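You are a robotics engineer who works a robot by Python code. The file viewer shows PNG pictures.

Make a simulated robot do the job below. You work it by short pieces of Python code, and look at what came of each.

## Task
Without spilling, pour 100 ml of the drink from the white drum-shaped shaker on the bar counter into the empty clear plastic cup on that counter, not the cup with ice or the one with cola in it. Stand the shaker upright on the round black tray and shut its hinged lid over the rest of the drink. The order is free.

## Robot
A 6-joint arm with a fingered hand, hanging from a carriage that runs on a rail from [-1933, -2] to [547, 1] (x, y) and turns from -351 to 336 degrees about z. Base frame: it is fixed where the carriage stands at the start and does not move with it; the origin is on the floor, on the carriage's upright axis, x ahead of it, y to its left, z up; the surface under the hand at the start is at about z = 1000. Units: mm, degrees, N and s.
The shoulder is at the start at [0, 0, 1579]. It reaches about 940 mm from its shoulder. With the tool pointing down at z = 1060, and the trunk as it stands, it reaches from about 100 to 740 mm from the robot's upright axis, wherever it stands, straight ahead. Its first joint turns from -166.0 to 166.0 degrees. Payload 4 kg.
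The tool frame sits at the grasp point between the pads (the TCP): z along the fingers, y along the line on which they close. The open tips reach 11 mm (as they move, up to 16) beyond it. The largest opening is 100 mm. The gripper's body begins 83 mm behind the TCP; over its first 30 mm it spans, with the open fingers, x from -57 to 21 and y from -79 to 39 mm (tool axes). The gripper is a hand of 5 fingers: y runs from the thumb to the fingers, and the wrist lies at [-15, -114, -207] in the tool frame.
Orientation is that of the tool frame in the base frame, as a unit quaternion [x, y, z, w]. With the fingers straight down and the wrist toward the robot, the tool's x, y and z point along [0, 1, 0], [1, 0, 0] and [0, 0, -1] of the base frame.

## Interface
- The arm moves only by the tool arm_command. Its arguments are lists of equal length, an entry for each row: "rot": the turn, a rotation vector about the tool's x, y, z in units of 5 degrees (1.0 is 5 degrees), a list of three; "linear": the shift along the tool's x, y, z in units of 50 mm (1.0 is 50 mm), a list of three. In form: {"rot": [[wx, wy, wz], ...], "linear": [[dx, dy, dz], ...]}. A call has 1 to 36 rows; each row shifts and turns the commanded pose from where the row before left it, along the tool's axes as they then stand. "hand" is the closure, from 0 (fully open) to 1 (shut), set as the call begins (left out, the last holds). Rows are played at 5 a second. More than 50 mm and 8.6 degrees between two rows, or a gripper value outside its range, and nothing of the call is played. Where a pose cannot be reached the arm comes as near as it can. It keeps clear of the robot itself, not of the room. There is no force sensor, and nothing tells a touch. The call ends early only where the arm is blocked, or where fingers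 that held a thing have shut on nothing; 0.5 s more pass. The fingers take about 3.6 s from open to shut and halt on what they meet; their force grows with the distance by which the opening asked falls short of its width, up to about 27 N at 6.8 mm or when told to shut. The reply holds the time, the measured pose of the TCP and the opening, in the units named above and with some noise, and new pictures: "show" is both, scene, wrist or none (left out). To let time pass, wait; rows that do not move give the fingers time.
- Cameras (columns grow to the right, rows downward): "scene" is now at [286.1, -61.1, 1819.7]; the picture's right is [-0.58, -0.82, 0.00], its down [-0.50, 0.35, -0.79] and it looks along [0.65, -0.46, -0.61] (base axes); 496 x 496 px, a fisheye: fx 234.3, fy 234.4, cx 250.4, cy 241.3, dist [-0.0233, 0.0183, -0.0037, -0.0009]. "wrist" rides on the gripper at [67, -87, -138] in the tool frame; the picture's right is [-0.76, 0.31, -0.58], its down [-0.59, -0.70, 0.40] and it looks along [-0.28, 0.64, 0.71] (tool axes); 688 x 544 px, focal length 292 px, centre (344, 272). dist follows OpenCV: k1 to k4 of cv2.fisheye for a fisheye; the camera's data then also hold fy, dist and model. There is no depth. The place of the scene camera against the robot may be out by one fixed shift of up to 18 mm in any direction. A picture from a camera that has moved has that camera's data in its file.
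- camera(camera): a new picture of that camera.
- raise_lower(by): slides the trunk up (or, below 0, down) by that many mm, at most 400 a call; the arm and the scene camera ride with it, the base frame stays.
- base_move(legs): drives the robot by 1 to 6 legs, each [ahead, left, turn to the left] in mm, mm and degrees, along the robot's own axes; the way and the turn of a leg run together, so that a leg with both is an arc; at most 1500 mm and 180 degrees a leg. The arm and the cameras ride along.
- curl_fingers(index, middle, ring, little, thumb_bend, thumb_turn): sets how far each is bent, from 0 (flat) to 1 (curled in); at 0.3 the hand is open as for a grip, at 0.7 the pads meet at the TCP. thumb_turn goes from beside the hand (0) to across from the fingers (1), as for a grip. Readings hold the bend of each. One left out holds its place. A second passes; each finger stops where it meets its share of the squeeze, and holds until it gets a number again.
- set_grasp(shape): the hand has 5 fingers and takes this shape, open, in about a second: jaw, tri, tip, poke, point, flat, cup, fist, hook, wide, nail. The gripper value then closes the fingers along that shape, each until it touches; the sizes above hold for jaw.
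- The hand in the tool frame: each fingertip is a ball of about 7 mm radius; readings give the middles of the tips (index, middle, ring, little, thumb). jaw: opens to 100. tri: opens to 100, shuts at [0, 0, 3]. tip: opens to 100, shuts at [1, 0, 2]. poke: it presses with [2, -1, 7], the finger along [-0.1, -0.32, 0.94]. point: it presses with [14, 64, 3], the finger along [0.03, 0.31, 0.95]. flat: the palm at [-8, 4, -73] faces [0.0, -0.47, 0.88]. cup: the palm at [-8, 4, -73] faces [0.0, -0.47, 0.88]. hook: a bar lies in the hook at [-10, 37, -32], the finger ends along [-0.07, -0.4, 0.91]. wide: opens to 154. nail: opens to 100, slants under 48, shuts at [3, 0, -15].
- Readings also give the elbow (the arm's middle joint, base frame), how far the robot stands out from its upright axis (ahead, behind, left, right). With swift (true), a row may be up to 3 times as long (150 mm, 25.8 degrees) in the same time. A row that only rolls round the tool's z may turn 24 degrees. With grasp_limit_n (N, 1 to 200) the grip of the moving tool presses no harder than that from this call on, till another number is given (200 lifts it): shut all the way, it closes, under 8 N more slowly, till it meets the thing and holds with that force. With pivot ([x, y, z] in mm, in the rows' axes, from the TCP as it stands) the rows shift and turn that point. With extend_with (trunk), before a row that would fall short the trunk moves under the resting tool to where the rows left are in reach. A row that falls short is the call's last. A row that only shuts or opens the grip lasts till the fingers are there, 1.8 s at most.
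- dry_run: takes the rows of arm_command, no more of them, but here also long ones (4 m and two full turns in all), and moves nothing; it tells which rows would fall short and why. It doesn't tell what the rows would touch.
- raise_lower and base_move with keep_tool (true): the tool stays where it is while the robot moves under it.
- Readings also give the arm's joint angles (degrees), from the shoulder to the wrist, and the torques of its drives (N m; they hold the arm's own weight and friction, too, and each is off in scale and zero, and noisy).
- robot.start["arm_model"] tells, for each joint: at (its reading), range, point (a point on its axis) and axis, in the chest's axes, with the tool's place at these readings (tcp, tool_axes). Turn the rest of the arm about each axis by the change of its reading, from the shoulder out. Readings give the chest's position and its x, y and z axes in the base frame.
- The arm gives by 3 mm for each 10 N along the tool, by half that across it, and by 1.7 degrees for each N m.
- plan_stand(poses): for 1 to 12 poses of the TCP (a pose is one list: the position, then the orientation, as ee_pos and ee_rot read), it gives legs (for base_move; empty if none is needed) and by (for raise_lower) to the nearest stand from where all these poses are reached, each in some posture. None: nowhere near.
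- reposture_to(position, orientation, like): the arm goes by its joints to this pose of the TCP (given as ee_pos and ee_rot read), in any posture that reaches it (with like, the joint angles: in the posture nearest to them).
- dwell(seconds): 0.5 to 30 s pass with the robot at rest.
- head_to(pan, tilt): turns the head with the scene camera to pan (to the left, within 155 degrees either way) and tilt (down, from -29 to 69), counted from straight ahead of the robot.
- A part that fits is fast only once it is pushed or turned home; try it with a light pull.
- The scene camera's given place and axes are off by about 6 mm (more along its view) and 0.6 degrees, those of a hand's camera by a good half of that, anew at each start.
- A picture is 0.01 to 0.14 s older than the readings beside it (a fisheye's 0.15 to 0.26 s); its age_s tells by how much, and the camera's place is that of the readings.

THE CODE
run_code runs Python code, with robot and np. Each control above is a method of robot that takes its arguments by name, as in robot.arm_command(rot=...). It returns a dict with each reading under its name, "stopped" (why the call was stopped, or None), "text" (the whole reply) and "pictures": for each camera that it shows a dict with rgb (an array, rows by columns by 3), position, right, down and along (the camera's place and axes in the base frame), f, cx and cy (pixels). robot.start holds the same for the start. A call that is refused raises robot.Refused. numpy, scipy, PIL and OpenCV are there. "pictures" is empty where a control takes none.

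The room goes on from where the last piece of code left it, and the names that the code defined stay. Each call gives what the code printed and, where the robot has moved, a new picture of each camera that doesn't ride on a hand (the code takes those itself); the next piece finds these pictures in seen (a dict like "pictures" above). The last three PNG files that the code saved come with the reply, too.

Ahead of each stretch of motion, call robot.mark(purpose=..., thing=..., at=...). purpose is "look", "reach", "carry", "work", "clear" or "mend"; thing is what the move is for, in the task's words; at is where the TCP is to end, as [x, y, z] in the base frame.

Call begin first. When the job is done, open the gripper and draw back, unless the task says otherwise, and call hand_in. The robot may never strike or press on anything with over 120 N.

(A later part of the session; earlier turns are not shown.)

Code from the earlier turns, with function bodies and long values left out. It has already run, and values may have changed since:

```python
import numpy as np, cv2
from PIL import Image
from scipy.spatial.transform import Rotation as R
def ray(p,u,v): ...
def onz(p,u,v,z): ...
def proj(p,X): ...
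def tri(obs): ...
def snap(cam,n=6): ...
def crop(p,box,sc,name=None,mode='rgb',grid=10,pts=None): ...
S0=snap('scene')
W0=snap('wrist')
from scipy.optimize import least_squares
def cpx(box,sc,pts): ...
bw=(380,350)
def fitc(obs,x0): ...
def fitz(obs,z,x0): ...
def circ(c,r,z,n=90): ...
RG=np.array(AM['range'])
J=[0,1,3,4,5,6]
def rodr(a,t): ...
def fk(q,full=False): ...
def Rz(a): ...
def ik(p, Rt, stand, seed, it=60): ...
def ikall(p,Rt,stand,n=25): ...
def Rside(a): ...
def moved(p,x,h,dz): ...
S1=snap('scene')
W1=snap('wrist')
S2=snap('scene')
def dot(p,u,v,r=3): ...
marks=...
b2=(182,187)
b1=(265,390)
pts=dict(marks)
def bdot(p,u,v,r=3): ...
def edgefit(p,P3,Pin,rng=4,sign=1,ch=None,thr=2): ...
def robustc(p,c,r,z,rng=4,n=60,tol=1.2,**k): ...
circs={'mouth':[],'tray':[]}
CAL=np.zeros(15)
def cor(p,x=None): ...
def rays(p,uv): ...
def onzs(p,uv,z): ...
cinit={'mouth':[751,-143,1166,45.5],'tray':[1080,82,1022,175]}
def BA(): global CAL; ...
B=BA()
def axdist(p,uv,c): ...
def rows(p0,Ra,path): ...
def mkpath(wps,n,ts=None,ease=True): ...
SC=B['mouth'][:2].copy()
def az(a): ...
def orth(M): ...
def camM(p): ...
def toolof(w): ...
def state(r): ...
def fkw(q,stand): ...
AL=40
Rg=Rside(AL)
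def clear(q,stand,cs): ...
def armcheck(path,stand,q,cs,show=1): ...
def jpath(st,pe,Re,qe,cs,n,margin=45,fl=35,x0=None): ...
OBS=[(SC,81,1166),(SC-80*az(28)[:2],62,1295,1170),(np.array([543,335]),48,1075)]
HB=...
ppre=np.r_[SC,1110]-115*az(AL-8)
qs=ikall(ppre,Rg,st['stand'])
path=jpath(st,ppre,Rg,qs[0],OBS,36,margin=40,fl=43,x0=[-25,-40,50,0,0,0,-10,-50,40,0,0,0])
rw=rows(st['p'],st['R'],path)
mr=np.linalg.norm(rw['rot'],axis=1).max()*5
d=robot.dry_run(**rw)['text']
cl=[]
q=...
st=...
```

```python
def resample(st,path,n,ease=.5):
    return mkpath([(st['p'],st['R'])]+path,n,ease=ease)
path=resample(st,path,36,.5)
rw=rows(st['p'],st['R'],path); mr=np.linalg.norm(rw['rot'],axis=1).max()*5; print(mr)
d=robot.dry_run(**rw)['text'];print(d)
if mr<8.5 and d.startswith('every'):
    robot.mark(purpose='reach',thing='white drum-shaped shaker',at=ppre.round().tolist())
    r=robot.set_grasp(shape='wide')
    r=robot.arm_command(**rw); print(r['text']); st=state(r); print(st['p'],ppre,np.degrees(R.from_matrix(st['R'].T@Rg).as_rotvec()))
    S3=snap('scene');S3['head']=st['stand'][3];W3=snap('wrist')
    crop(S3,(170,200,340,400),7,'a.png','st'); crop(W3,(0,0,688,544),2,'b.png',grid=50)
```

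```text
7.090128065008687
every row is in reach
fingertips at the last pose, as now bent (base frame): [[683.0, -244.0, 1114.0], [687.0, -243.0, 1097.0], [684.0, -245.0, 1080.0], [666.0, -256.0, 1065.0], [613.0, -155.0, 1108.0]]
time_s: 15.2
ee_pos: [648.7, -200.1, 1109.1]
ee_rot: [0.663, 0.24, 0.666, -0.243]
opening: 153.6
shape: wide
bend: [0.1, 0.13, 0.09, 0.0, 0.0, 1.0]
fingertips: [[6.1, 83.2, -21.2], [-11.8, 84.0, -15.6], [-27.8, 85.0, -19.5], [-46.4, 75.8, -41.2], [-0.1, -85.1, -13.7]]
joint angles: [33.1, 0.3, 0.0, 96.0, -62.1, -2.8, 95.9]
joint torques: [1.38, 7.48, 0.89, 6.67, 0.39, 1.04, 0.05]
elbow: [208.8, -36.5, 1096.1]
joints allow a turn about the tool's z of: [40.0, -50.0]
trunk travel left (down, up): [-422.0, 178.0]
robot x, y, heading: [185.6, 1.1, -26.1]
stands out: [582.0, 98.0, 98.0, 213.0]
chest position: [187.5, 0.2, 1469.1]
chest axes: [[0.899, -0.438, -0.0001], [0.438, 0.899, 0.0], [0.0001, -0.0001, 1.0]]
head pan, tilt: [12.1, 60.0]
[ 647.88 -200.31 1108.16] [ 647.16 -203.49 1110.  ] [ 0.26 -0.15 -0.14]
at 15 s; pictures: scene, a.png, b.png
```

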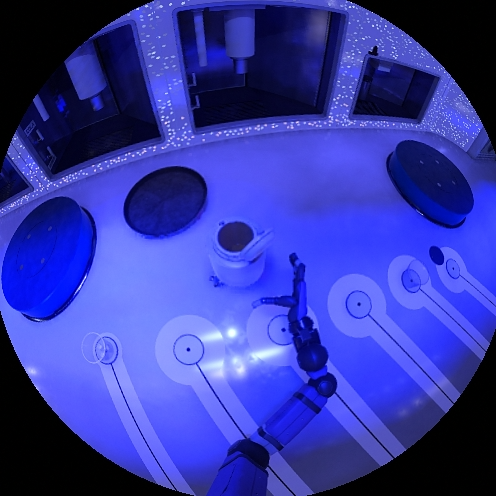

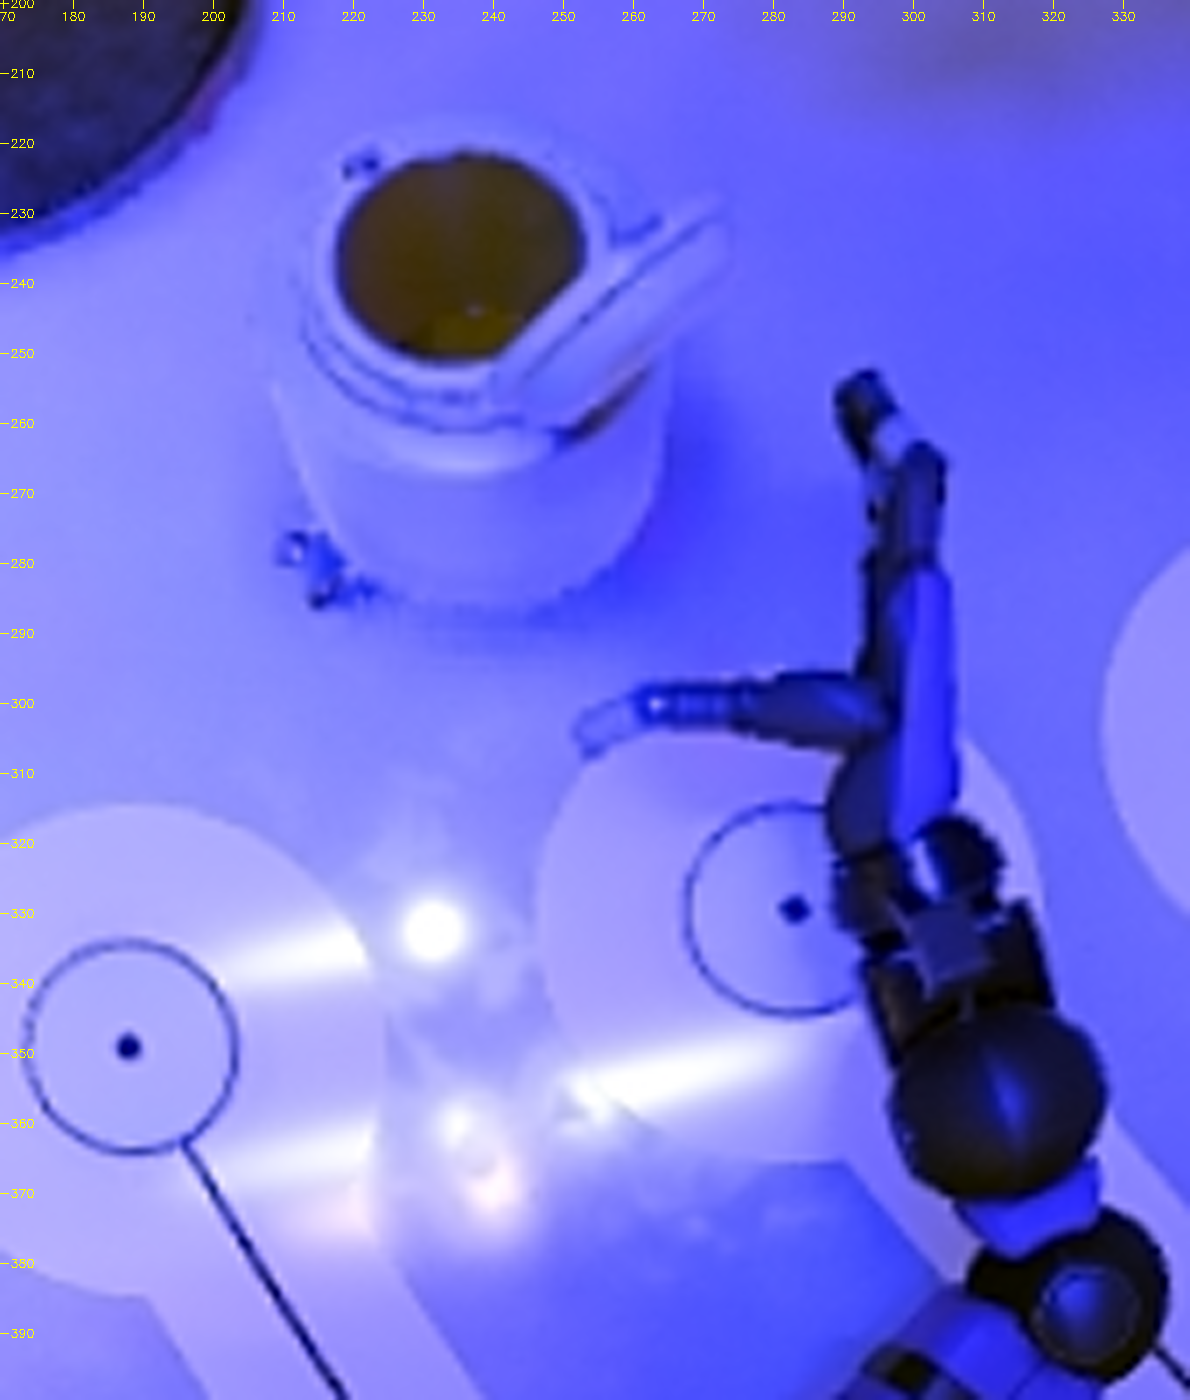

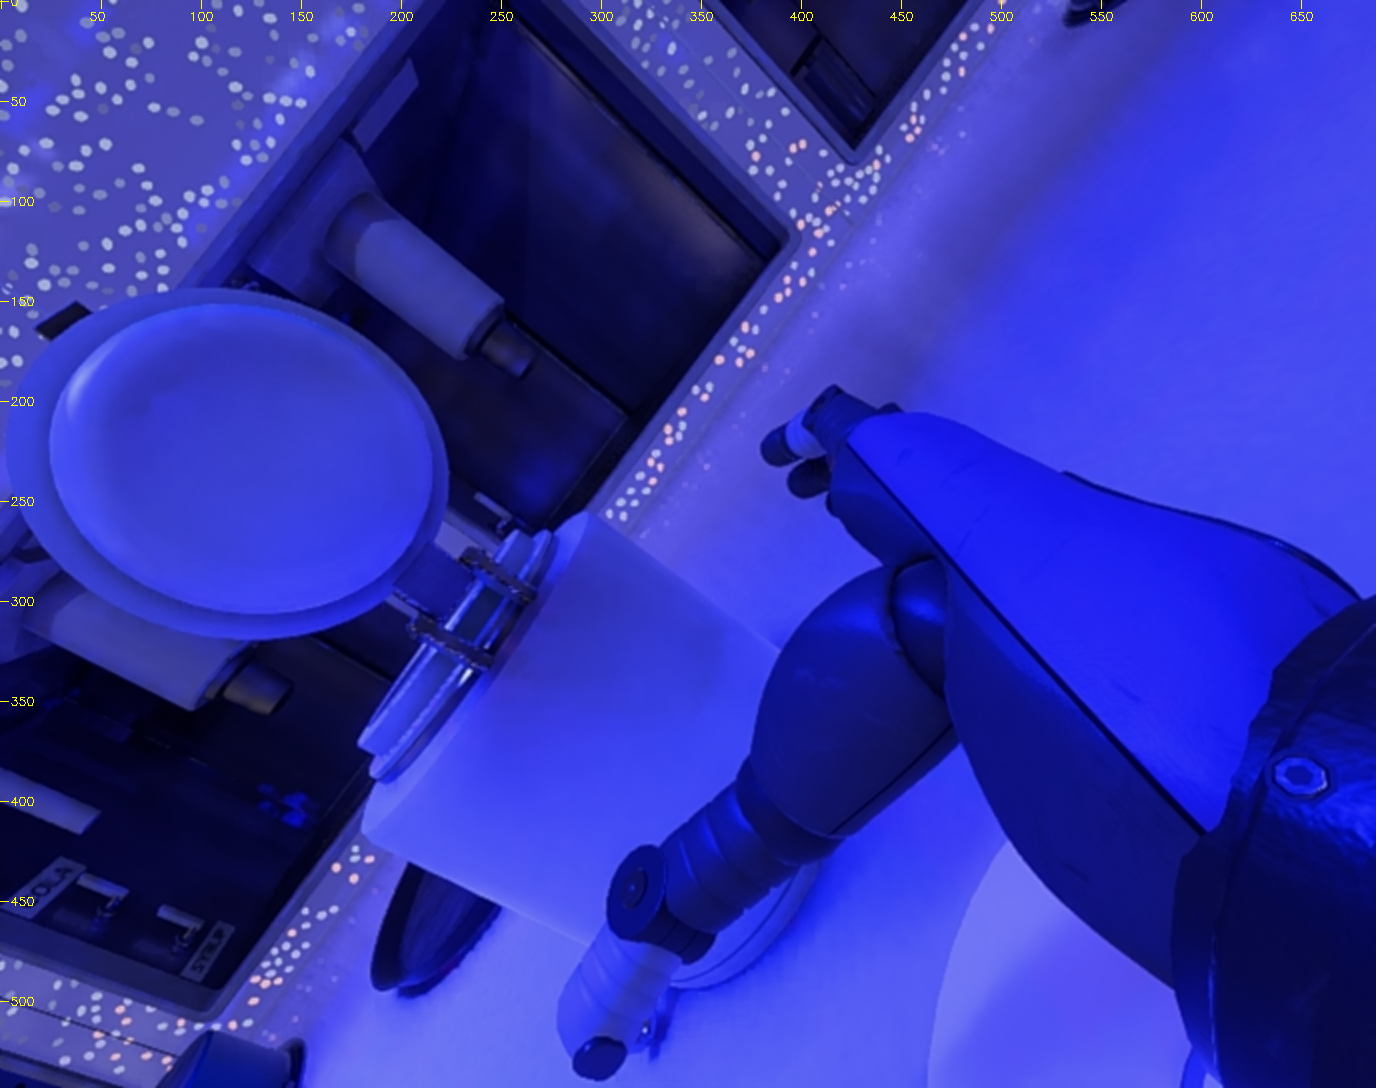

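```python
def rect(p,o,ex,ey,xr,yr,sc,name=None,draw=None,step=20):
    xs=np.arange(xr[0],xr[1],1/sc);ys=np.arange(yr[1],yr[0],-1/sc);XX,YY=np.meshgrid(xs,ys)
    uv=proj(p,o+XX.reshape(-1,1)*ex+YY.reshape(-1,1)*ey).astype(np.float32)
    a=cv2.remap(p['rgbf'].astype(np.float32),uv[:,0].reshape(XX.shape),uv[:,1].reshape(XX.shape),cv2.INTER_CUBIC)
    lo=np.percentile(a,.3,axis=(0,1));hi=np.percentile(a,98,axis=(0,1)); im=(np.clip((a-lo)/(hi-lo),0,1)**.7*255).astype(np.uint8).copy()
    f=lambda x,y:(int((x-xr[0])*sc),int((yr[1]-y)*sc))
    for x in range(-(-xr[0]//step)*step,xr[1],step):
        cv2.putText(im,str(x),(f(x,0)[0]-12,12),0,.4,(255,255,0),1)
        for y in range(-(-yr[0]//step)*step,yr[1],step): cv2.circle(im,f(x,y),1,(255,255,0),-1)
    for y in range(-(-yr[0]//step)*step,yr[1],step): cv2.putText(im,str(y),(2,f(0,y)[1]+4),0,.4,(255,255,0),1)
    for x,y,r_ in (draw or []): cv2.circle(im,f(x,y),int(r_*sc),(0,255,0),1)
    if name: Image.fromarray(im).save(name)
    return im
tp=np.array(r['ee_pos']);Rt=st['R']
rect(cor(S3),tp+3*Rt[:,0],Rt[:,1],Rt[:,2],(-140,140),(-190,110),4,'a.png',[(t[1],t[2],7) for t in r['fingertips']]+[(0,15,81)])
P=np.vstack([circ(SC,54,1165.6),circ(SC,62,1154),circ(SC,81,1005),circ(SC,81,1140)])
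crop(W3,(160,230,420,544),4,'b.png','st',pts=proj(cor(W3),np.vstack([P,np.array(r['fingertips'])@Rt.T+tp])))
crop(W3,(170,240,310,430),7,'c.png','st')
```

```text
at 15 s; pictures: a.png, b.png, c.png
```

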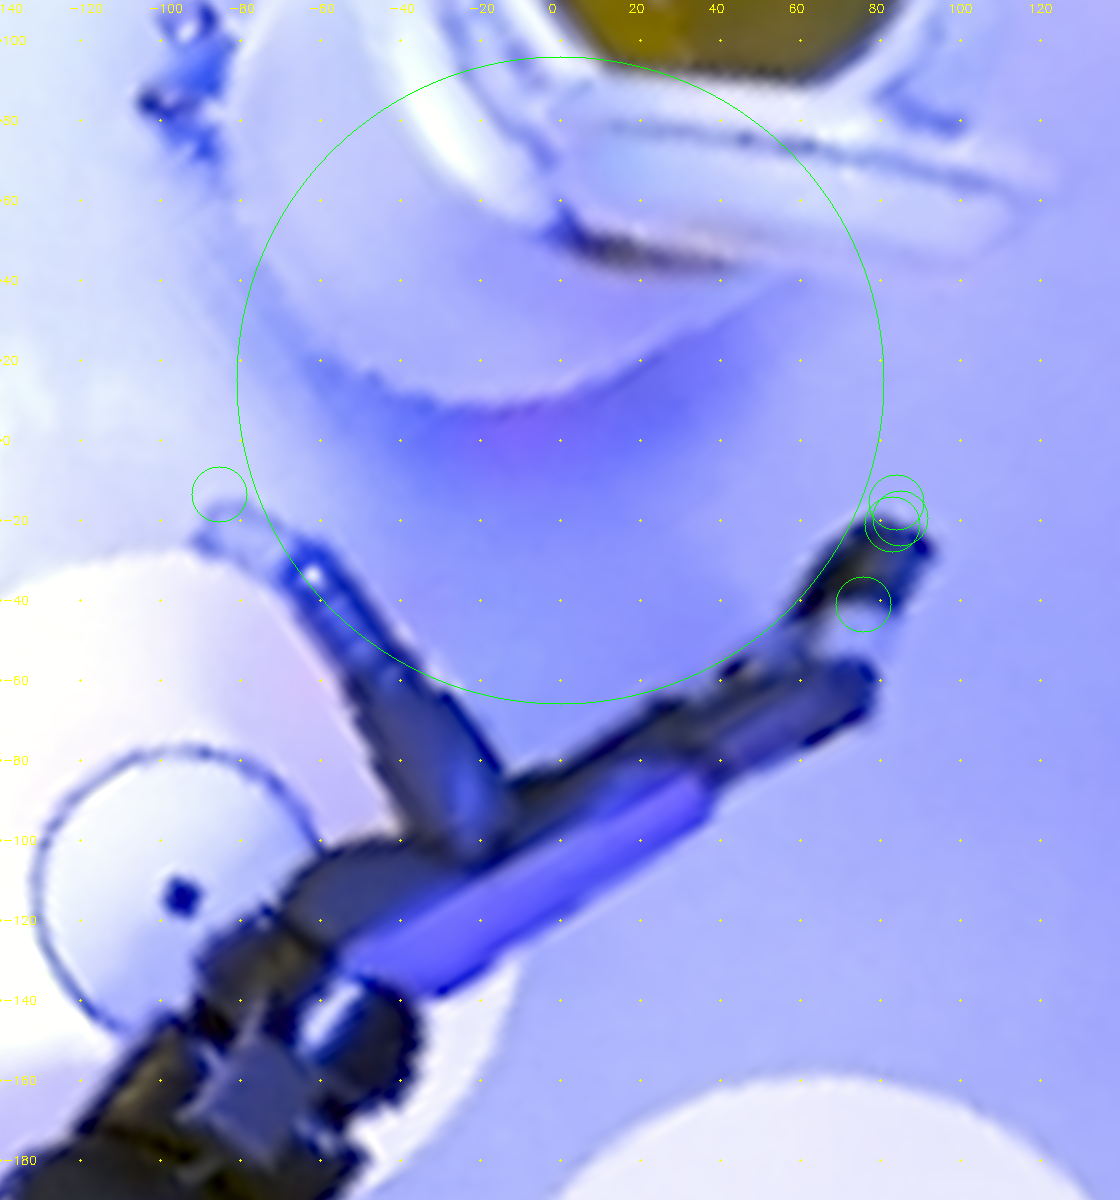

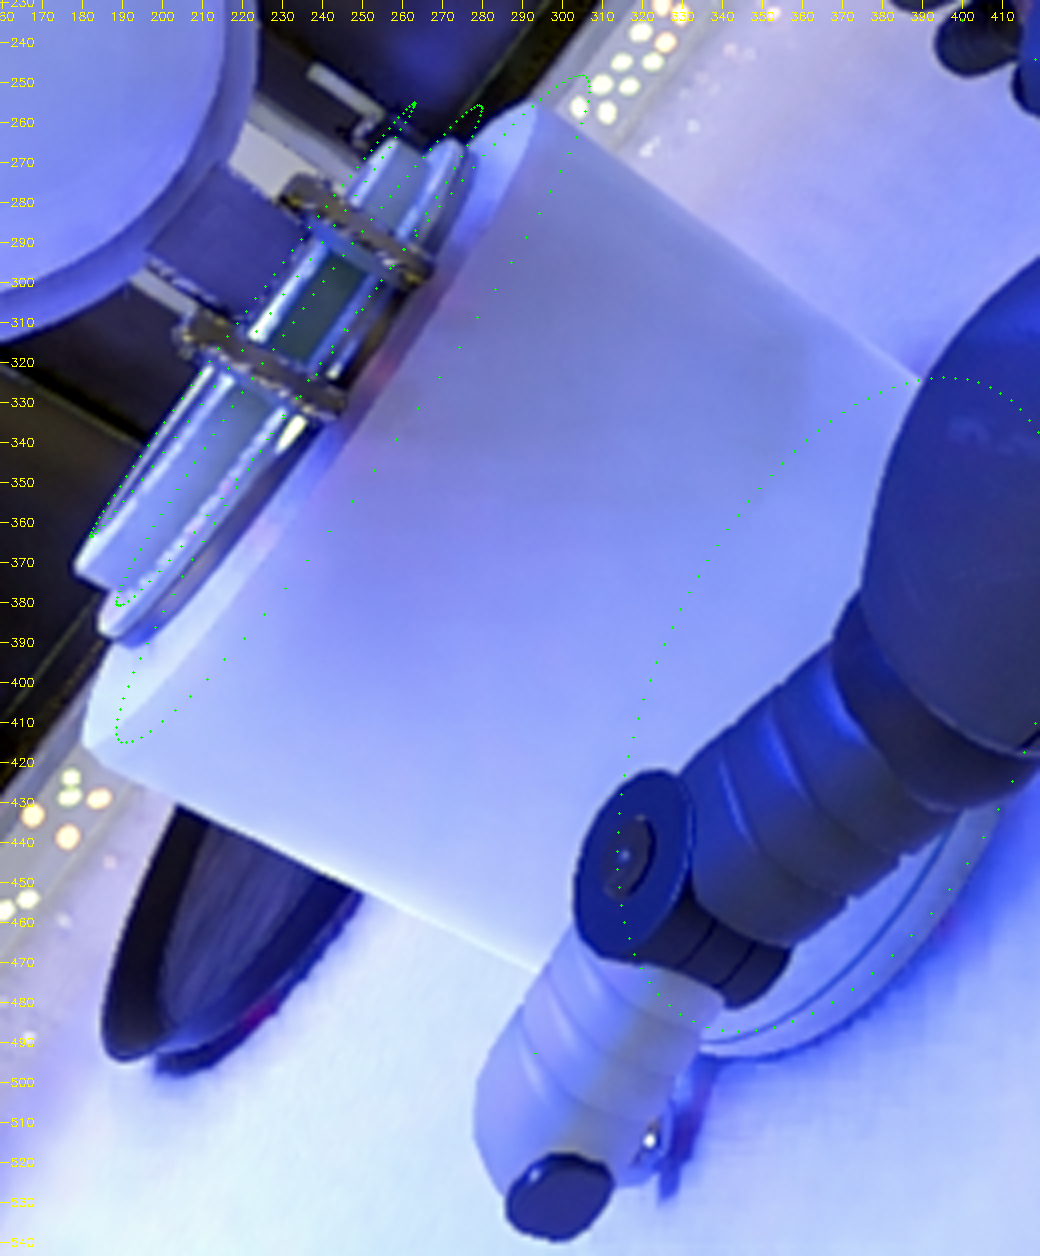

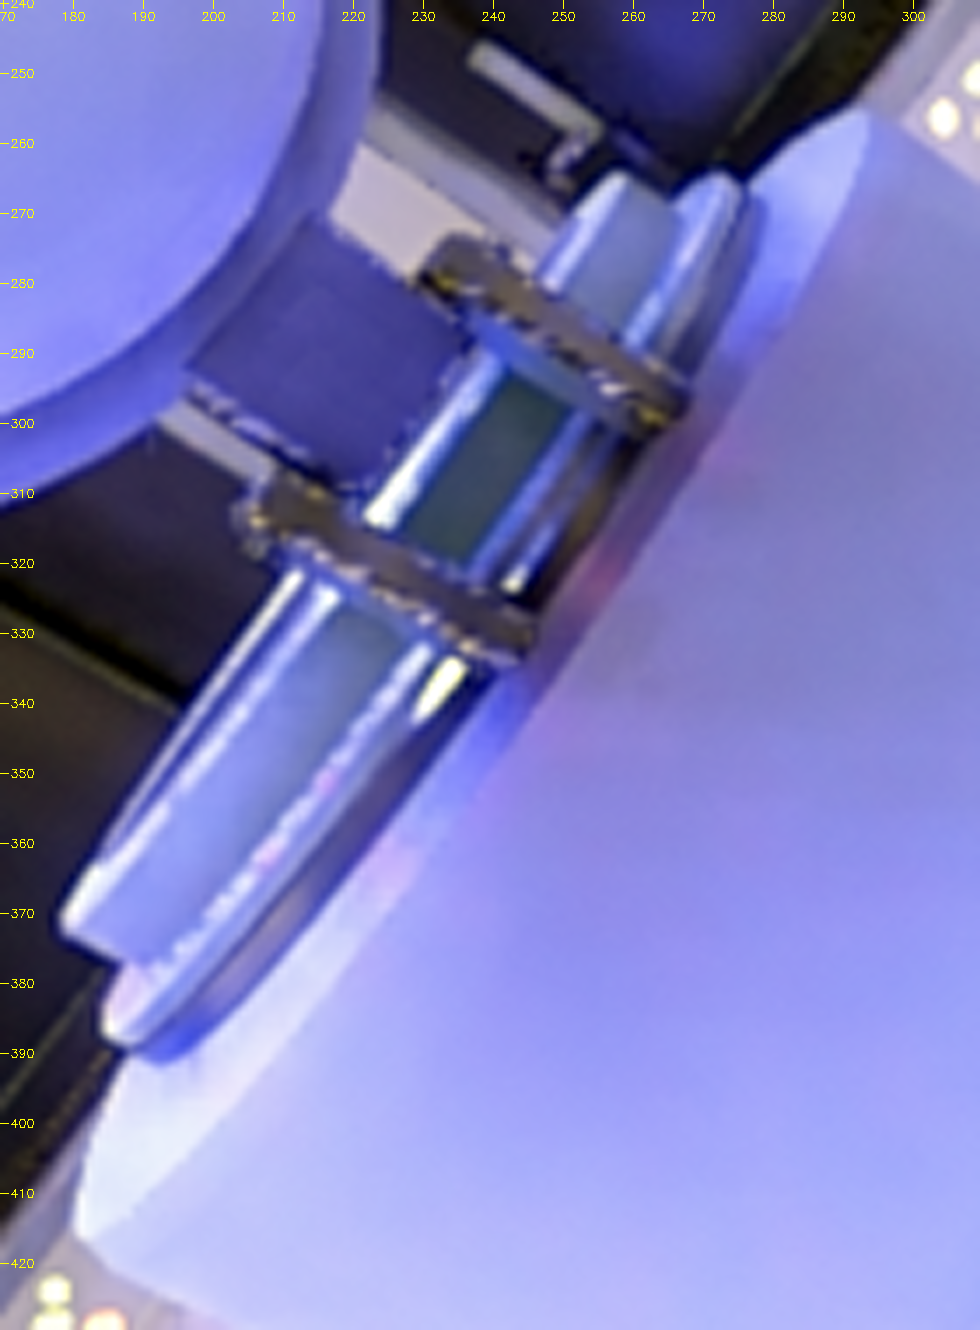

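```python
b3=(160,230);b3c=(170,240)
sil=[(W3,cpx(b3,4,[(560,122),(700,220),(800,295),(910,375),(130,782),(250,838),(400,905),(530,965)])),
 (W1,cpx(b1,5,[(330,685),(420,720),(530,765)])),(W0,cpx(bw,7,[(350,730),(450,737)])),
 (S1,cpx((90,350),11,[(440,790),(520,822),(720,280),(790,360)])),(S2,cpx(b2,10,[(255,670),(290,760),(842,650),(835,740)]))]
pts['m1']=marks['m1']+[dot(S3,188,349)]
e,x=robustc(cor(S3),B['tray'][:2],177,1015,rng=4,tol=2,thr=15); circs['tray'].append((S3,e))
neck=cpx(b3c,7,[(60,915),(618,172)])
known=[]
def BA():
    global CAL
    keys=list(pts); ck=list(circs)
    x0=np.r_[CAL,1000,np.concatenate([tri(pts[k])[0] for k in keys]),np.concatenate([cinit[k] for k in ck]),81]
    sg=np.array([.5,.5,.5,4,4,8,.3,.3,.3,2.5,2.5,4,7,7,7])
    def f(x):
        cc={}
        def C(p):
            if id(p) not in cc: cc[id(p)]=cor(p,x[:15])
            return cc[id(p)]
        r=[x[:15]/sg,[(x[15]-1000)/3]]; i=16
        for k in keys:
            X=x[i:i+3];i+=3
            for p,u,v in pts[k]: r.append((proj(C(p),X)[0]-[u,v])/(1 if k[0]=='f' else .4))
            if k[0]=='m': r.append([(X[2]-x[15])/.5])
        for k in ck:
            c=x[i:i+4];i+=4
            if k=='mouth':
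                for p,e in sil: r.append((axdist(C(p),e,c[:2])[:,0]-x[-1])/1.5)
                r.append((axdist(C(W3),neck,c[:2])[:,1]-c[2])/1.)
            for p,e in circs[k]:
                X=onzs(C(p),e,c[2]); mmpx=np.linalg.norm(c[:3]-p['position'])/p['f']
                r.append((np.linalg.norm(X[:,:2]-c[:2],axis=1)-c[3])/mmpx/(.45*np.sqrt(len(e)/5)))
        for p,u,v,X,s_ in known: r.append((proj(C(p),X)[0]-[u,v])/s_)
        return np.concatenate(r)
    s=least_squares(f,x0,loss='soft_l1'); CAL=s.x[:15]; print('cost',s.cost,'CAL',CAL,'z',s.x[15],'R',s.x[-1]); i=16;out={}
    for k in keys: out[k]=s.x[i:i+3];i+=3
    for k in ck: out[k]=s.x[i:i+4];i+=4
    out['z']=s.x[15]
    return out
B=BA();print({k:B[k] for k in('mouth','tray','m4','fit1','fit2')}); SC=B['mouth'][:2].copy()
for p,e in sil: print(axdist(cor(p),e,SC)[:,0])
print('profile',axdist(cor(W3),cpx(b3c,7,[(60,915),(122,962),(102,1025),(130,1048),(75,1230),(618,172),(678,203),(720,173),(752,183),(865,108)]),SC))
def toolcam(w):
    q=cor(w);p,Rm=toolof(w);q['position']=Rm.T@(q['position']-p)
    for k in('right','down','along'):q[k]=Rm.T@q[k]
    return q
T1=toolcam(W1);T3=toolcam(W3);print(T3['position'])
ey=np.array([0,1.,0]);ez=np.array([0,0,1.])
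a=rect(T1,np.array([6.,0,0]),ey,ez,(-110,120),(-110,40),5,None,[(t[1],t[2],7) for t in robot.start['fingertips']])
b=rect(T3,np.array([6.,0,0]),ey,ez,(-110,120),(-110,40),5,None,[(t[1],t[2],7) for t in r['fingertips']])
Image.fromarray(np.vstack([a,b])).save('a.png')
rect(cor(S3),tp+3*Rt[:,0],Rt[:,1],Rt[:,2],(-240,120),(-330,30),3,'b.png',[(t[1],t[2],7) for t in r['fingertips']]+[(-114,-207,3),(-161,-269,3)])
a=crop(W1,(340,190,470,310),6,None,'st',pts=proj(T1,robot.start['fingertips']));b=crop(W3,(340,180,470,300),6,None,'st',pts=proj(T3,r['fingertips']))
Image.fromarray((255*(np.hstack([a,b])/255.)**.6).astype(np.uint8)).save('c.png')
```

```text
cost 67.16387116773916 CAL [-0.4  -0.27  0.25  3.29 -5.19  1.59 -0.24  0.08  0.02 -1.81 -7.85 -7.9  -2.36  2.11  1.32] z 1004.9002254180116 R 81.62991889436339
{'mouth': array([ 750.64, -139.83, 1171.51,   45.8 ]), 'tray': array([1086.43,   88.42, 1019.88,  177.78]), 'm4': array([ 521.43, -715.5 , 1004.9 ]), 'fit1': array([ 715.29,  -47.35, 1017.27]), 'fit2': array([ 692.83,  -59.29, 1021.87])}
[80.13 81.23 81.08 81.42 82.28 82.1  81.4  81.04]
[83.   82.53 82.41]
[81.33 81.52]
[81.47 81.48 83.8  81.59]
[80.74 80.5  81.52 82.47]
profile [[  54.12 1171.73]
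 [  55.38 1163.08]
 [  61.79 1160.97]
 [  62.53 1156.97]
 [  79.96 1151.33]
 [  54.63 1171.23]
 [  55.81 1162.7 ]
 [  62.2  1160.79]
 [  63.58 1156.7 ]
 [  80.36 1151.24]]
[  75.22  -86.79 -145.74]
at 15 s; pictures: a.png, b.png, c.png
```

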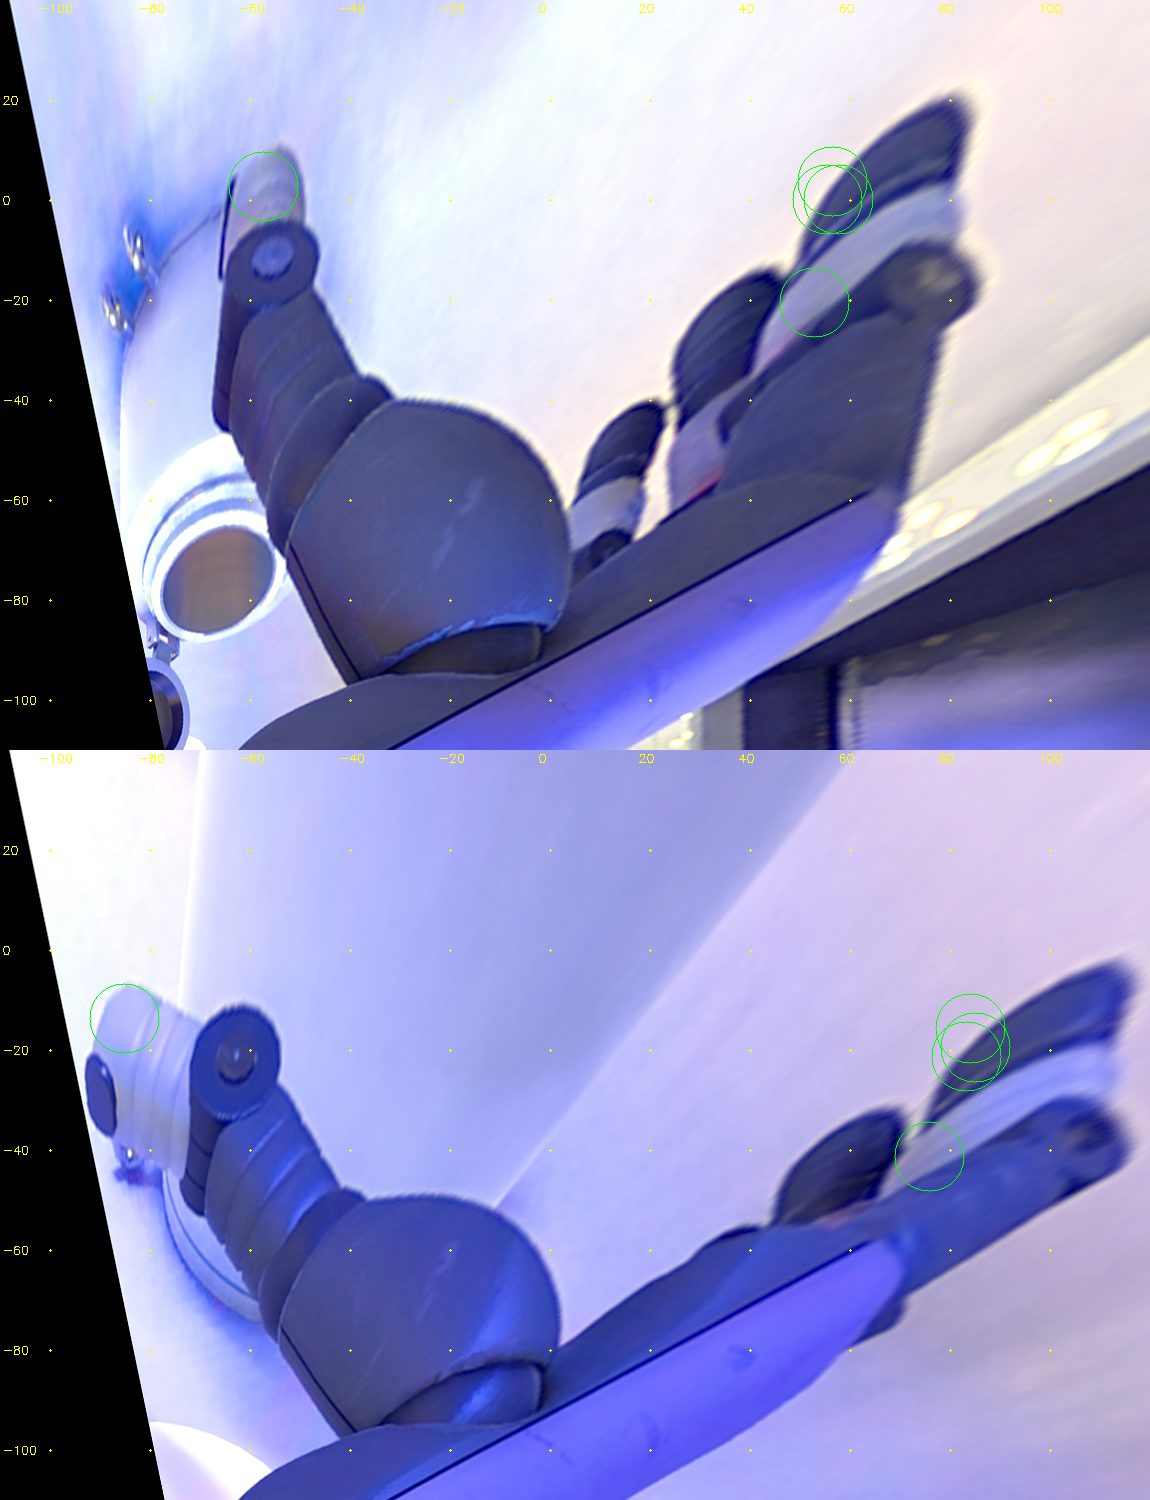

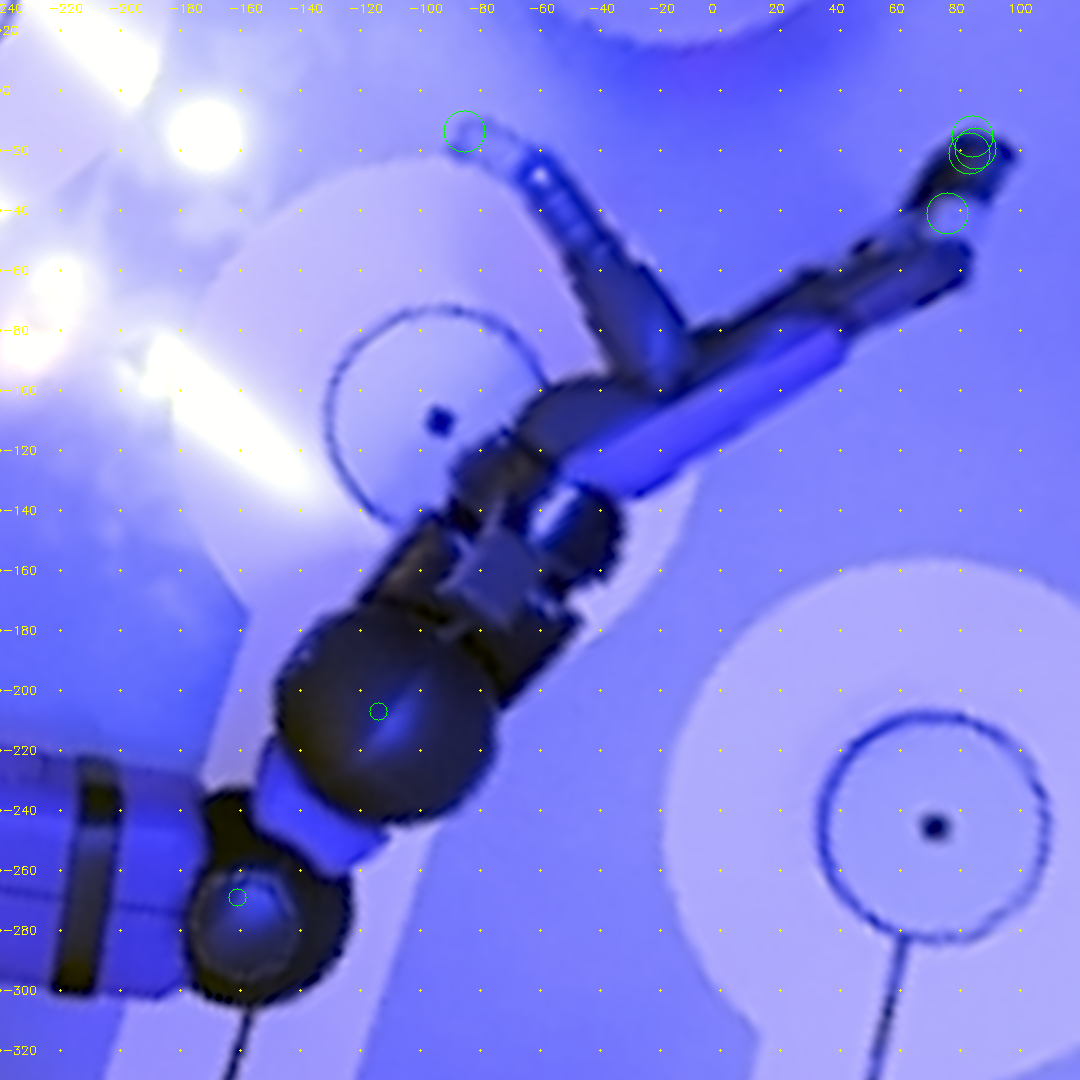

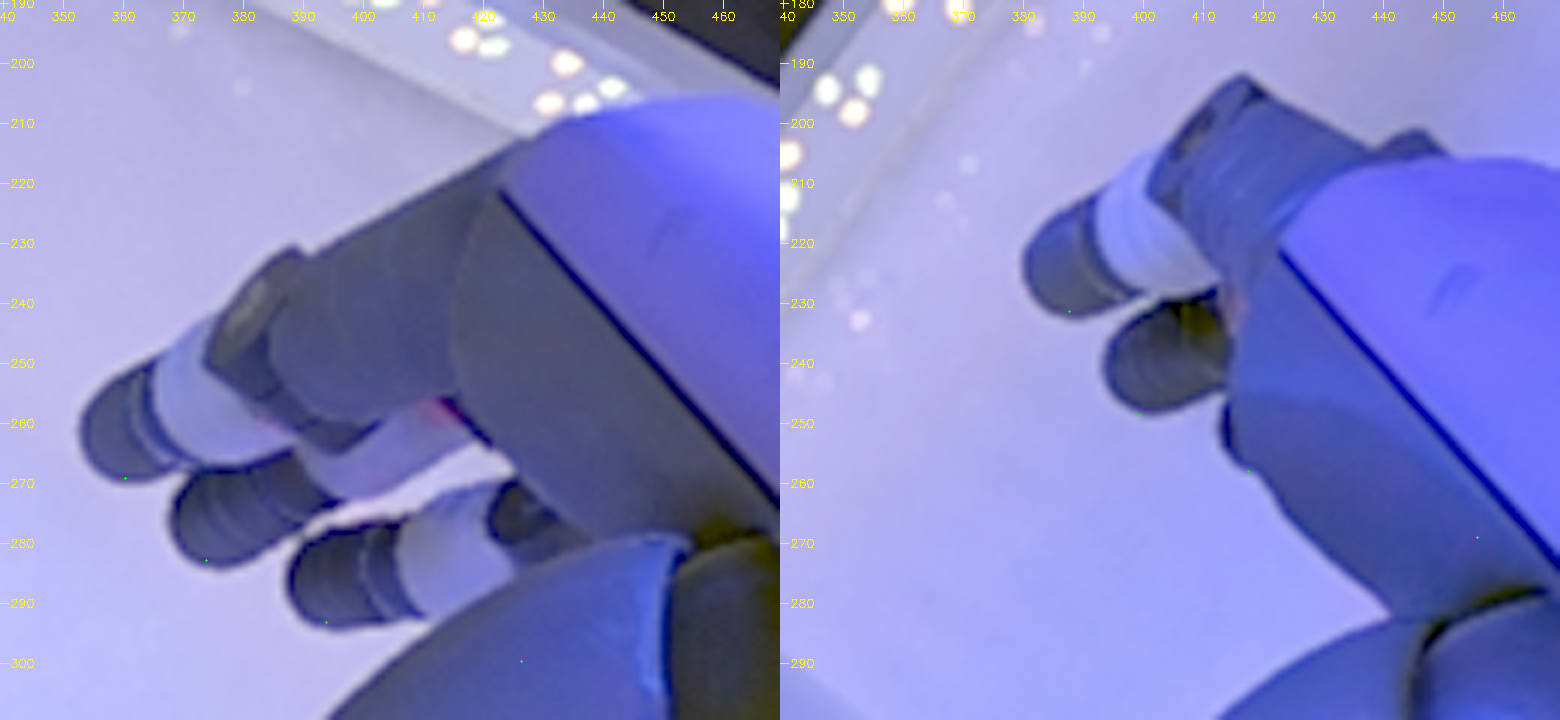

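```python
def tipw(w,t): p,Rm=toolof(w); return p+Rm@np.array(t)
f0=robot.start['fingertips'];f3=r['fingertips']
known=[(W1,361.5,261,tipw(W1,f0[0]),1.5),(W1,375.5,275,tipw(W1,f0[1]),1.5),(W1,395.5,285.5,tipw(W1,f0[2]),1.5),(W3,388.3,223.7,tipw(W3,f3[0]),1.5),(W3,401.7,240,tipw(W3,f3[1]),1.5),(W3,297,510,tipw(W3,f3[4]),4)]
for p,u,v,X,_ in known: print(proj(p,X)[0]-[u,v])
views=[S0,S1,W0,W1,W3]
def cor0(p,x): 
    q=dict(p); M=camM(p); sc=p.get('model')=='fisheye'; o=x[:6] if sc else x[6:12]
    q['position']=p['position']+M@o[3:]+(Rz(p.get('head',0))@x[12:15] if sc else 0)
    M=M@R.from_rotvec(np.radians(o[:3])).as_matrix(); q['right'],q['down'],q['along']=M.T
    return q
def cor(p,x=None,d=None):
    q=cor0(p,CAL if x is None else x); d=p.get('d') if d is None else d
    if d is not None:
        q['position']=q['position']+d[:3]; M=R.from_rotvec(np.radians(d[3:])).as_matrix()
        for k in('right','down','along'): q[k]=M@q[k]
    return q
def BA():
    global CAL
    keys=list(pts); ck=list(circs); nv=len(views); vi={id(p):i for i,p in enumerate(views)}
    x0=np.r_[CAL,1000,np.zeros(6*nv),np.concatenate([tri(pts[k])[0] for k in keys]),np.concatenate([cinit[k] for k in ck]),81]
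    sg=np.array([.5,.5,.5,4,4,8,.3,.3,.3,3,3,4,7,7,7]); sv=np.concatenate([[.7,.7,.7,.05,.05,.08] if p.get('model')=='fisheye' else [2,2,2,.2,.2,.2] for p in views])
    def f(x):
        cc={}
        def C(p):
            if id(p) not in cc: cc[id(p)]=cor(p,x[:15],x[16+6*vi[id(p)]:22+6*vi[id(p)]] if id(p) in vi else None)
            return cc[id(p)]
        r=[x[:15]/sg,[(x[15]-1000)/3],x[16:16+6*nv]/sv]; i=16+6*nv
        for k in keys:
            X=x[i:i+3];i+=3
            for p,u,v in pts[k]: r.append((proj(C(p),X)[0]-[u,v])/(1 if k[0]=='f' else .3))
            if k[0]=='m': r.append([(X[2]-x[15])/.5])
        for k in ck:
            c=x[i:i+4];i+=4
            if k=='mouth':
                for p,e in sil: r.append((axdist(C(p),e,c[:2])[:,0]-x[-1])/1.5)
                r.append((axdist(C(W3),neck,c[:2])[:,1]-c[2])/1.)
            for p,e in circs[k]:
                X=onzs(C(p),e,c[2]); mmpx=np.linalg.norm(c[:3]-p['position'])/p['f']
                r.append((np.linalg.norm(X[:,:2]-c[:2],axis=1)-c[3])/mmpx/(.45*np.sqrt(len(e)/5)))
        for p,u,v,X,s_ in known: r.append((proj(cor0(p,x[:15]),X)[0]-[u,v])/s_)
        return np.concatenate(r)
    s=least_squares(f,x0,max_nfev=12); CAL=s.x[:15]; print('cost',s.cost,'CAL',CAL,'z',s.x[15],'R',s.x[-1]); i=16;out={}
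    for p in views: p['d']=s.x[i:i+6].copy(); i+=6; print(p['d'])
    for k in keys: out[k]=s.x[i:i+3];i+=3
    for k in ck: out[k]=s.x[i:i+4];i+=4
    out['z']=s.x[15]
    return out
B=BA();print({k:B[k] for k in('mouth','tray','m4','fit1','fit2')}); SC=B['mouth'][:2].copy()
print('profile',axdist(cor(W3),cpx(b3c,7,[(60,915),(122,962),(102,1025),(130,1048),(75,1230),(618,172),(678,203),(720,173),(752,183),(865,108)]),SC))
print('latch',tri([(cor(S2),*cpx(b2,10,[(398,365)])[0]),(cor(S1),*cpx((90,350),11,[(177,352)])[0]),(cor(W0),*cpx(bw,7,[(597,238)])[0])]))
# lid: outer edge of its flange
lidobs=[(W3,cpx((0,0),2,[(7,440),(40,350),(110,302),(200,287),(330,313),(420,385),(450,480),(420,560),(350,620),(240,640),(130,612),(50,550)])),
 (W1,cpx(b1,5,[(937,750),(960,665),(1030,595),(1140,561),(1270,585),(1380,650),(1470,750)])),(W0,cpx(bw,7,[(800,673),(900,672),(1010,686)]))]
def fl(x):
    n=az(x[3])*np.cos(np.radians(x[4]))+np.array([0,0,np.sin(np.radians(x[4]))]);o=[]
    for p,e in lidobs:
        q=cor(p);d=rays(q,e);X=q['position']+d*((x[:3]-q['position'])@n/(d@n))[:,None];o+=list((np.linalg.norm(X-x[:3],axis=1)-x[5])*abs(d@n).mean())
    return o
s=least_squares(fl,[680,-180,1240,28,15,55]);LID=s.x;print('lid',LID,s.fun, 'rel',(LID[:2]-SC)@az(28)[:2],(LID[:2]-SC)@az(118)[:2])
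print('hinge pins',tri([(cor(W3),*cpx(b3c,7,[(245,520)])[0]),(cor(W1),*cpx(b1,5,[(878,703)])[0])]))
for z in (1030,1040,1050,1060,1070): X=onz(cor(S3),236.5,243.5,z);print(z,np.linalg.norm(X[:2]-SC))
a=dict(S3);a['rgbf']=np.clip((S3['rgbf']+S2['rgbf'])/2,0,[70,60,110]);crop(a,(212,216,258,256),22,'a.png','st',grid=5)
```

```text
[-2.63 -1.73]
[-2.49 -1.02]
[-1.71 -0.69]
[-0.92 -3.41]
[-2.1  -1.22]
[-6.99 -2.13]
cost 73.33717316491503 CAL [-0.71 -0.41  0.06  3.28 -4.5   6.27  0.05 -0.4  -0.16 -0.23 -1.06 -2.1  -0.01  2.6  -0.25] z 1002.9995633282765 R 81.44531631116085
[ 0.28 -0.27  0.02 -0.02  0.    0.03]
[-0.43  0.24 -0.24  0.01  0.03  0.02]
[ 0.69 -0.37  0.09 -0.03  0.03 -0.08]
[ 0.09  2.01 -0.48  0.21  0.06  0.38]
[-1.75 -2.71 -1.24 -0.01  0.1  -0.1 ]
{'mouth': array([ 752.  , -138.84, 1165.09,   45.34]), 'tray': array([1085.89,   92.59, 1009.6 ,  178.86]), 'm4': array([ 523.72, -710.39, 1002.99]), 'fit1': array([ 715.44,  -46.72, 1012.24]), 'fit2': array([ 693.29,  -58.92, 1016.64])}
profile [[  54.07 1165.2 ]
 [  55.27 1156.59]
 [  61.63 1154.43]
 [  62.34 1150.45]
 [  79.64 1144.69]
 [  54.19 1165.28]
 [  55.4  1156.8 ]
 [  61.76 1154.91]
 [  63.15 1150.84]
 [  79.87 1145.45]]
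latch (array([ 801.52, -112.16, 1161.37]), [array([-0.2, -0.2]), array([0.4, 0.3]), array([ 0.2, -0.2])])
lid [ 682.35 -177.08 1235.42   31.6    16.41   51.88] [-0.12 -0.15 -0.33 -0.81  0.85  1.98  0.7  -0.92  0.48  0.88  0.75  0.28 -1.48 -1.18 -1.4  -0.66 -0.5  -0.54 -0.66  1.23  1.15  2.31] rel -79.45136180398872 -1.0606453910655302
hinge pins (array([ 690.23, -153.85, 1176.4 ]), [array([-0.3, -1.9]), array([-1.2,  0.4])])
1030 51.71737264900558
1040 46.185469130433866
1050 40.65454476918577
1060 35.12506211368877
1070 29.597829195746534
at 15 s; pictures: a.png
```

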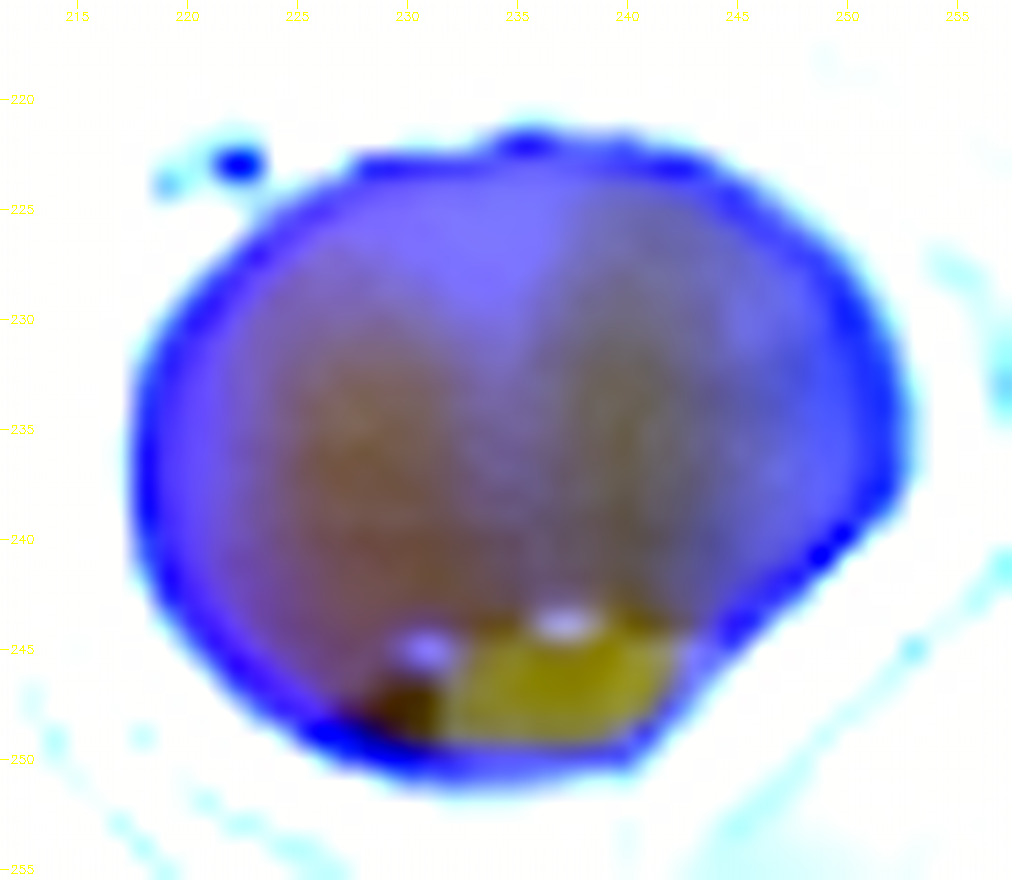

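```python
def Rx(a): return rodr(np.array([1.,0,0]),np.radians(a))
def Rdown(a):
    y=az(a);z=np.array([0,0,-1.]);return np.c_[np.cross(y,z),y,z]
# drum frame D: origin mouth centre, x as tool x, y toward the pinch, z down the axis
def toolpose(mouth,a,tilt,psi=12,xc=3,depth=52,rad=62.5):
    RD=Rdown(a)@Rx(-tilt); return np.array(mouth)+RD@np.array([-xc,rad,depth]),RD@Rx(psi)
p,Rm=toolpose([*SC,1165],-45,0);print(p,Rm@[0,.6,.8],(Rdown(-45)@Rx(-80))[:,2])
for stand in [(187,0,1647,-26),(187,0,1600,-26)]:
  for a in (-45,-40):
    for psi in (5,12):
      print(stand,a,psi,[ [q[J].round().tolist() for q in ikall(*toolpose([*SC,z],a,t,psi),stand,10)] for z,t in [(1165,0),(1245,0),(1245,20)]])
for stand in [(540,0,1400,-65),(540,0,1330,-65),(450,0,1400,-65)]:
  for a in (-45,-55):
    print(stand,a,[[q[J].round().tolist() for q in ikall(*toolpose(np.array([528,-708,1165])+az(a)*(12+45*np.cos(np.radians(t))),a,t),stand,10)] for t in (60,85)])
for stand in [(540,0,1647,0),(540,0,1600,0),(450,0,1600,0)]:
  for a in (0,-20):
    print(stand,a,[q[J].round().tolist() for q in ikall(*toolpose([1075,85,1170],a,0),stand,10)])
```

```text
[ 794.07 -185.16 1113.  ] [ 0.3  -0.3  -0.91] [ 0.7  -0.7  -0.17]
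(187, 0, 1647, -26) -45 5 [[[-18.0, 32.0, 60.0, 39.0, -60.0, -3.0]], [[-20.0, 37.0, 68.0, 61.0, -68.0, -25.0]], [[-23.0, 27.0, 81.0, 55.0, -50.0, -18.0]]]
(187, 0, 1647, -26) -45 12 [[[-16.0, 37.0, 54.0, 36.0, -66.0, -1.0]], [[-18.0, 42.0, 61.0, 62.0, -73.0, -26.0]], [[-22.0, 31.0, 77.0, 58.0, -57.0, -23.0]]]
(187, 0, 1647, -26) -40 5 [[[-17.0, 31.0, 62.0, 33.0, -61.0, -3.0]], [[-19.0, 36.0, 70.0, 55.0, -69.0, -24.0]], [[-21.0, 26.0, 83.0, 48.0, -52.0, -17.0]]]
(187, 0, 1647, -26) -40 12 [[[-15.0, 36.0, 55.0, 30.0, -66.0, -2.0]], [[-17.0, 41.0, 62.0, 56.0, -75.0, -26.0]], [[-20.0, 30.0, 79.0, 51.0, -59.0, -21.0]]]
(187, 0, 1600, -26) -45 5 [[[-19.0, 34.0, 66.0, 51.0, -65.0, -15.0]], [[-20.0, 42.0, 69.0, 77.0, -70.0, -41.0]], [[-24.0, 31.0, 85.0, 64.0, -54.0, -29.0]]]
(187, 0, 1600, -26) -45 12 [[[-17.0, 39.0, 59.0, 50.0, -71.0, -15.0]], [[-19.0, 47.0, 60.0, 79.0, -75.0, -44.0]], [[-22.0, 36.0, 80.0, 70.0, -60.0, -35.0]]]
(187, 0, 1600, -26) -40 5 [[[-18.0, 33.0, 68.0, 44.0, -66.0, -14.0]], [[-20.0, 41.0, 71.0, 72.0, -72.0, -41.0]], [[-22.0, 29.0, 87.0, 57.0, -56.0, -28.0]]]
(187, 0, 1600, -26) -40 12 [[[-16.0, 38.0, 61.0, 44.0, -72.0, -14.0]], [[-18.0, 47.0, 61.0, 75.0, -76.0, -45.0]], [[-21.0, 34.0, 82.0, 64.0, -63.0, -34.0]]]
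(540, 0, 1400, -65) -45 [[[41.0, 66.0, 25.0, -61.0, -5.0, 0.0]], []]
(540, 0, 1400, -65) -55 [[[39.0, 55.0, 48.0, -51.0, -13.0, 10.0]], [[42.0, 47.0, 51.0, -50.0, 15.0, 6.0]]]
(540, 0, 1330, -65) -45 [[[41.0, 66.0, 37.0, -63.0, -11.0, 12.0]], [[44.0, 57.0, 44.0, -61.0, 15.0, 10.0]]]
(540, 0, 1330, -65) -55 [[[39.0, 59.0, 54.0, -53.0, -19.0, 18.0]], [[42.0, 48.0, 62.0, -48.0, 7.0, 15.0]]]
(450, 0, 1400, -65) -45 [[[32.0, 58.0, 41.0, -53.0, -11.0, 8.0]], [[35.0, 51.0, 43.0, -54.0, 18.0, 3.0]]]
(450, 0, 1400, -65) -55 [[[30.0, 51.0, 55.0, -42.0, -17.0, 11.0]], [[33.0, 42.0, 59.0, -40.0, 11.0, 8.0]]]
(540, 0, 1647, 0) 0 [[-9.0, 28.0, 71.0, 13.0, -73.0, -4.0]]
(540, 0, 1647, 0) -20 [[-14.0, 30.0, 67.0, 45.0, -71.0, -12.0]]
(540, 0, 1600, 0) 0 [[-11.0, 29.0, 76.0, 28.0, -80.0, -17.0]]
(540, 0, 1600, 0) -20 [[-15.0, 34.0, 70.0, 64.0, -74.0, -30.0]]
(450, 0, 1600, 0) 0 [[-7.0, 46.0, 46.0, 8.0, -67.0, -1.0]]
(450, 0, 1600, 0) -20 [[-10.0, 47.0, 44.0, 31.0, -66.0, -1.0]]
at 15 s; pictures: none, as the robot has not moved
```

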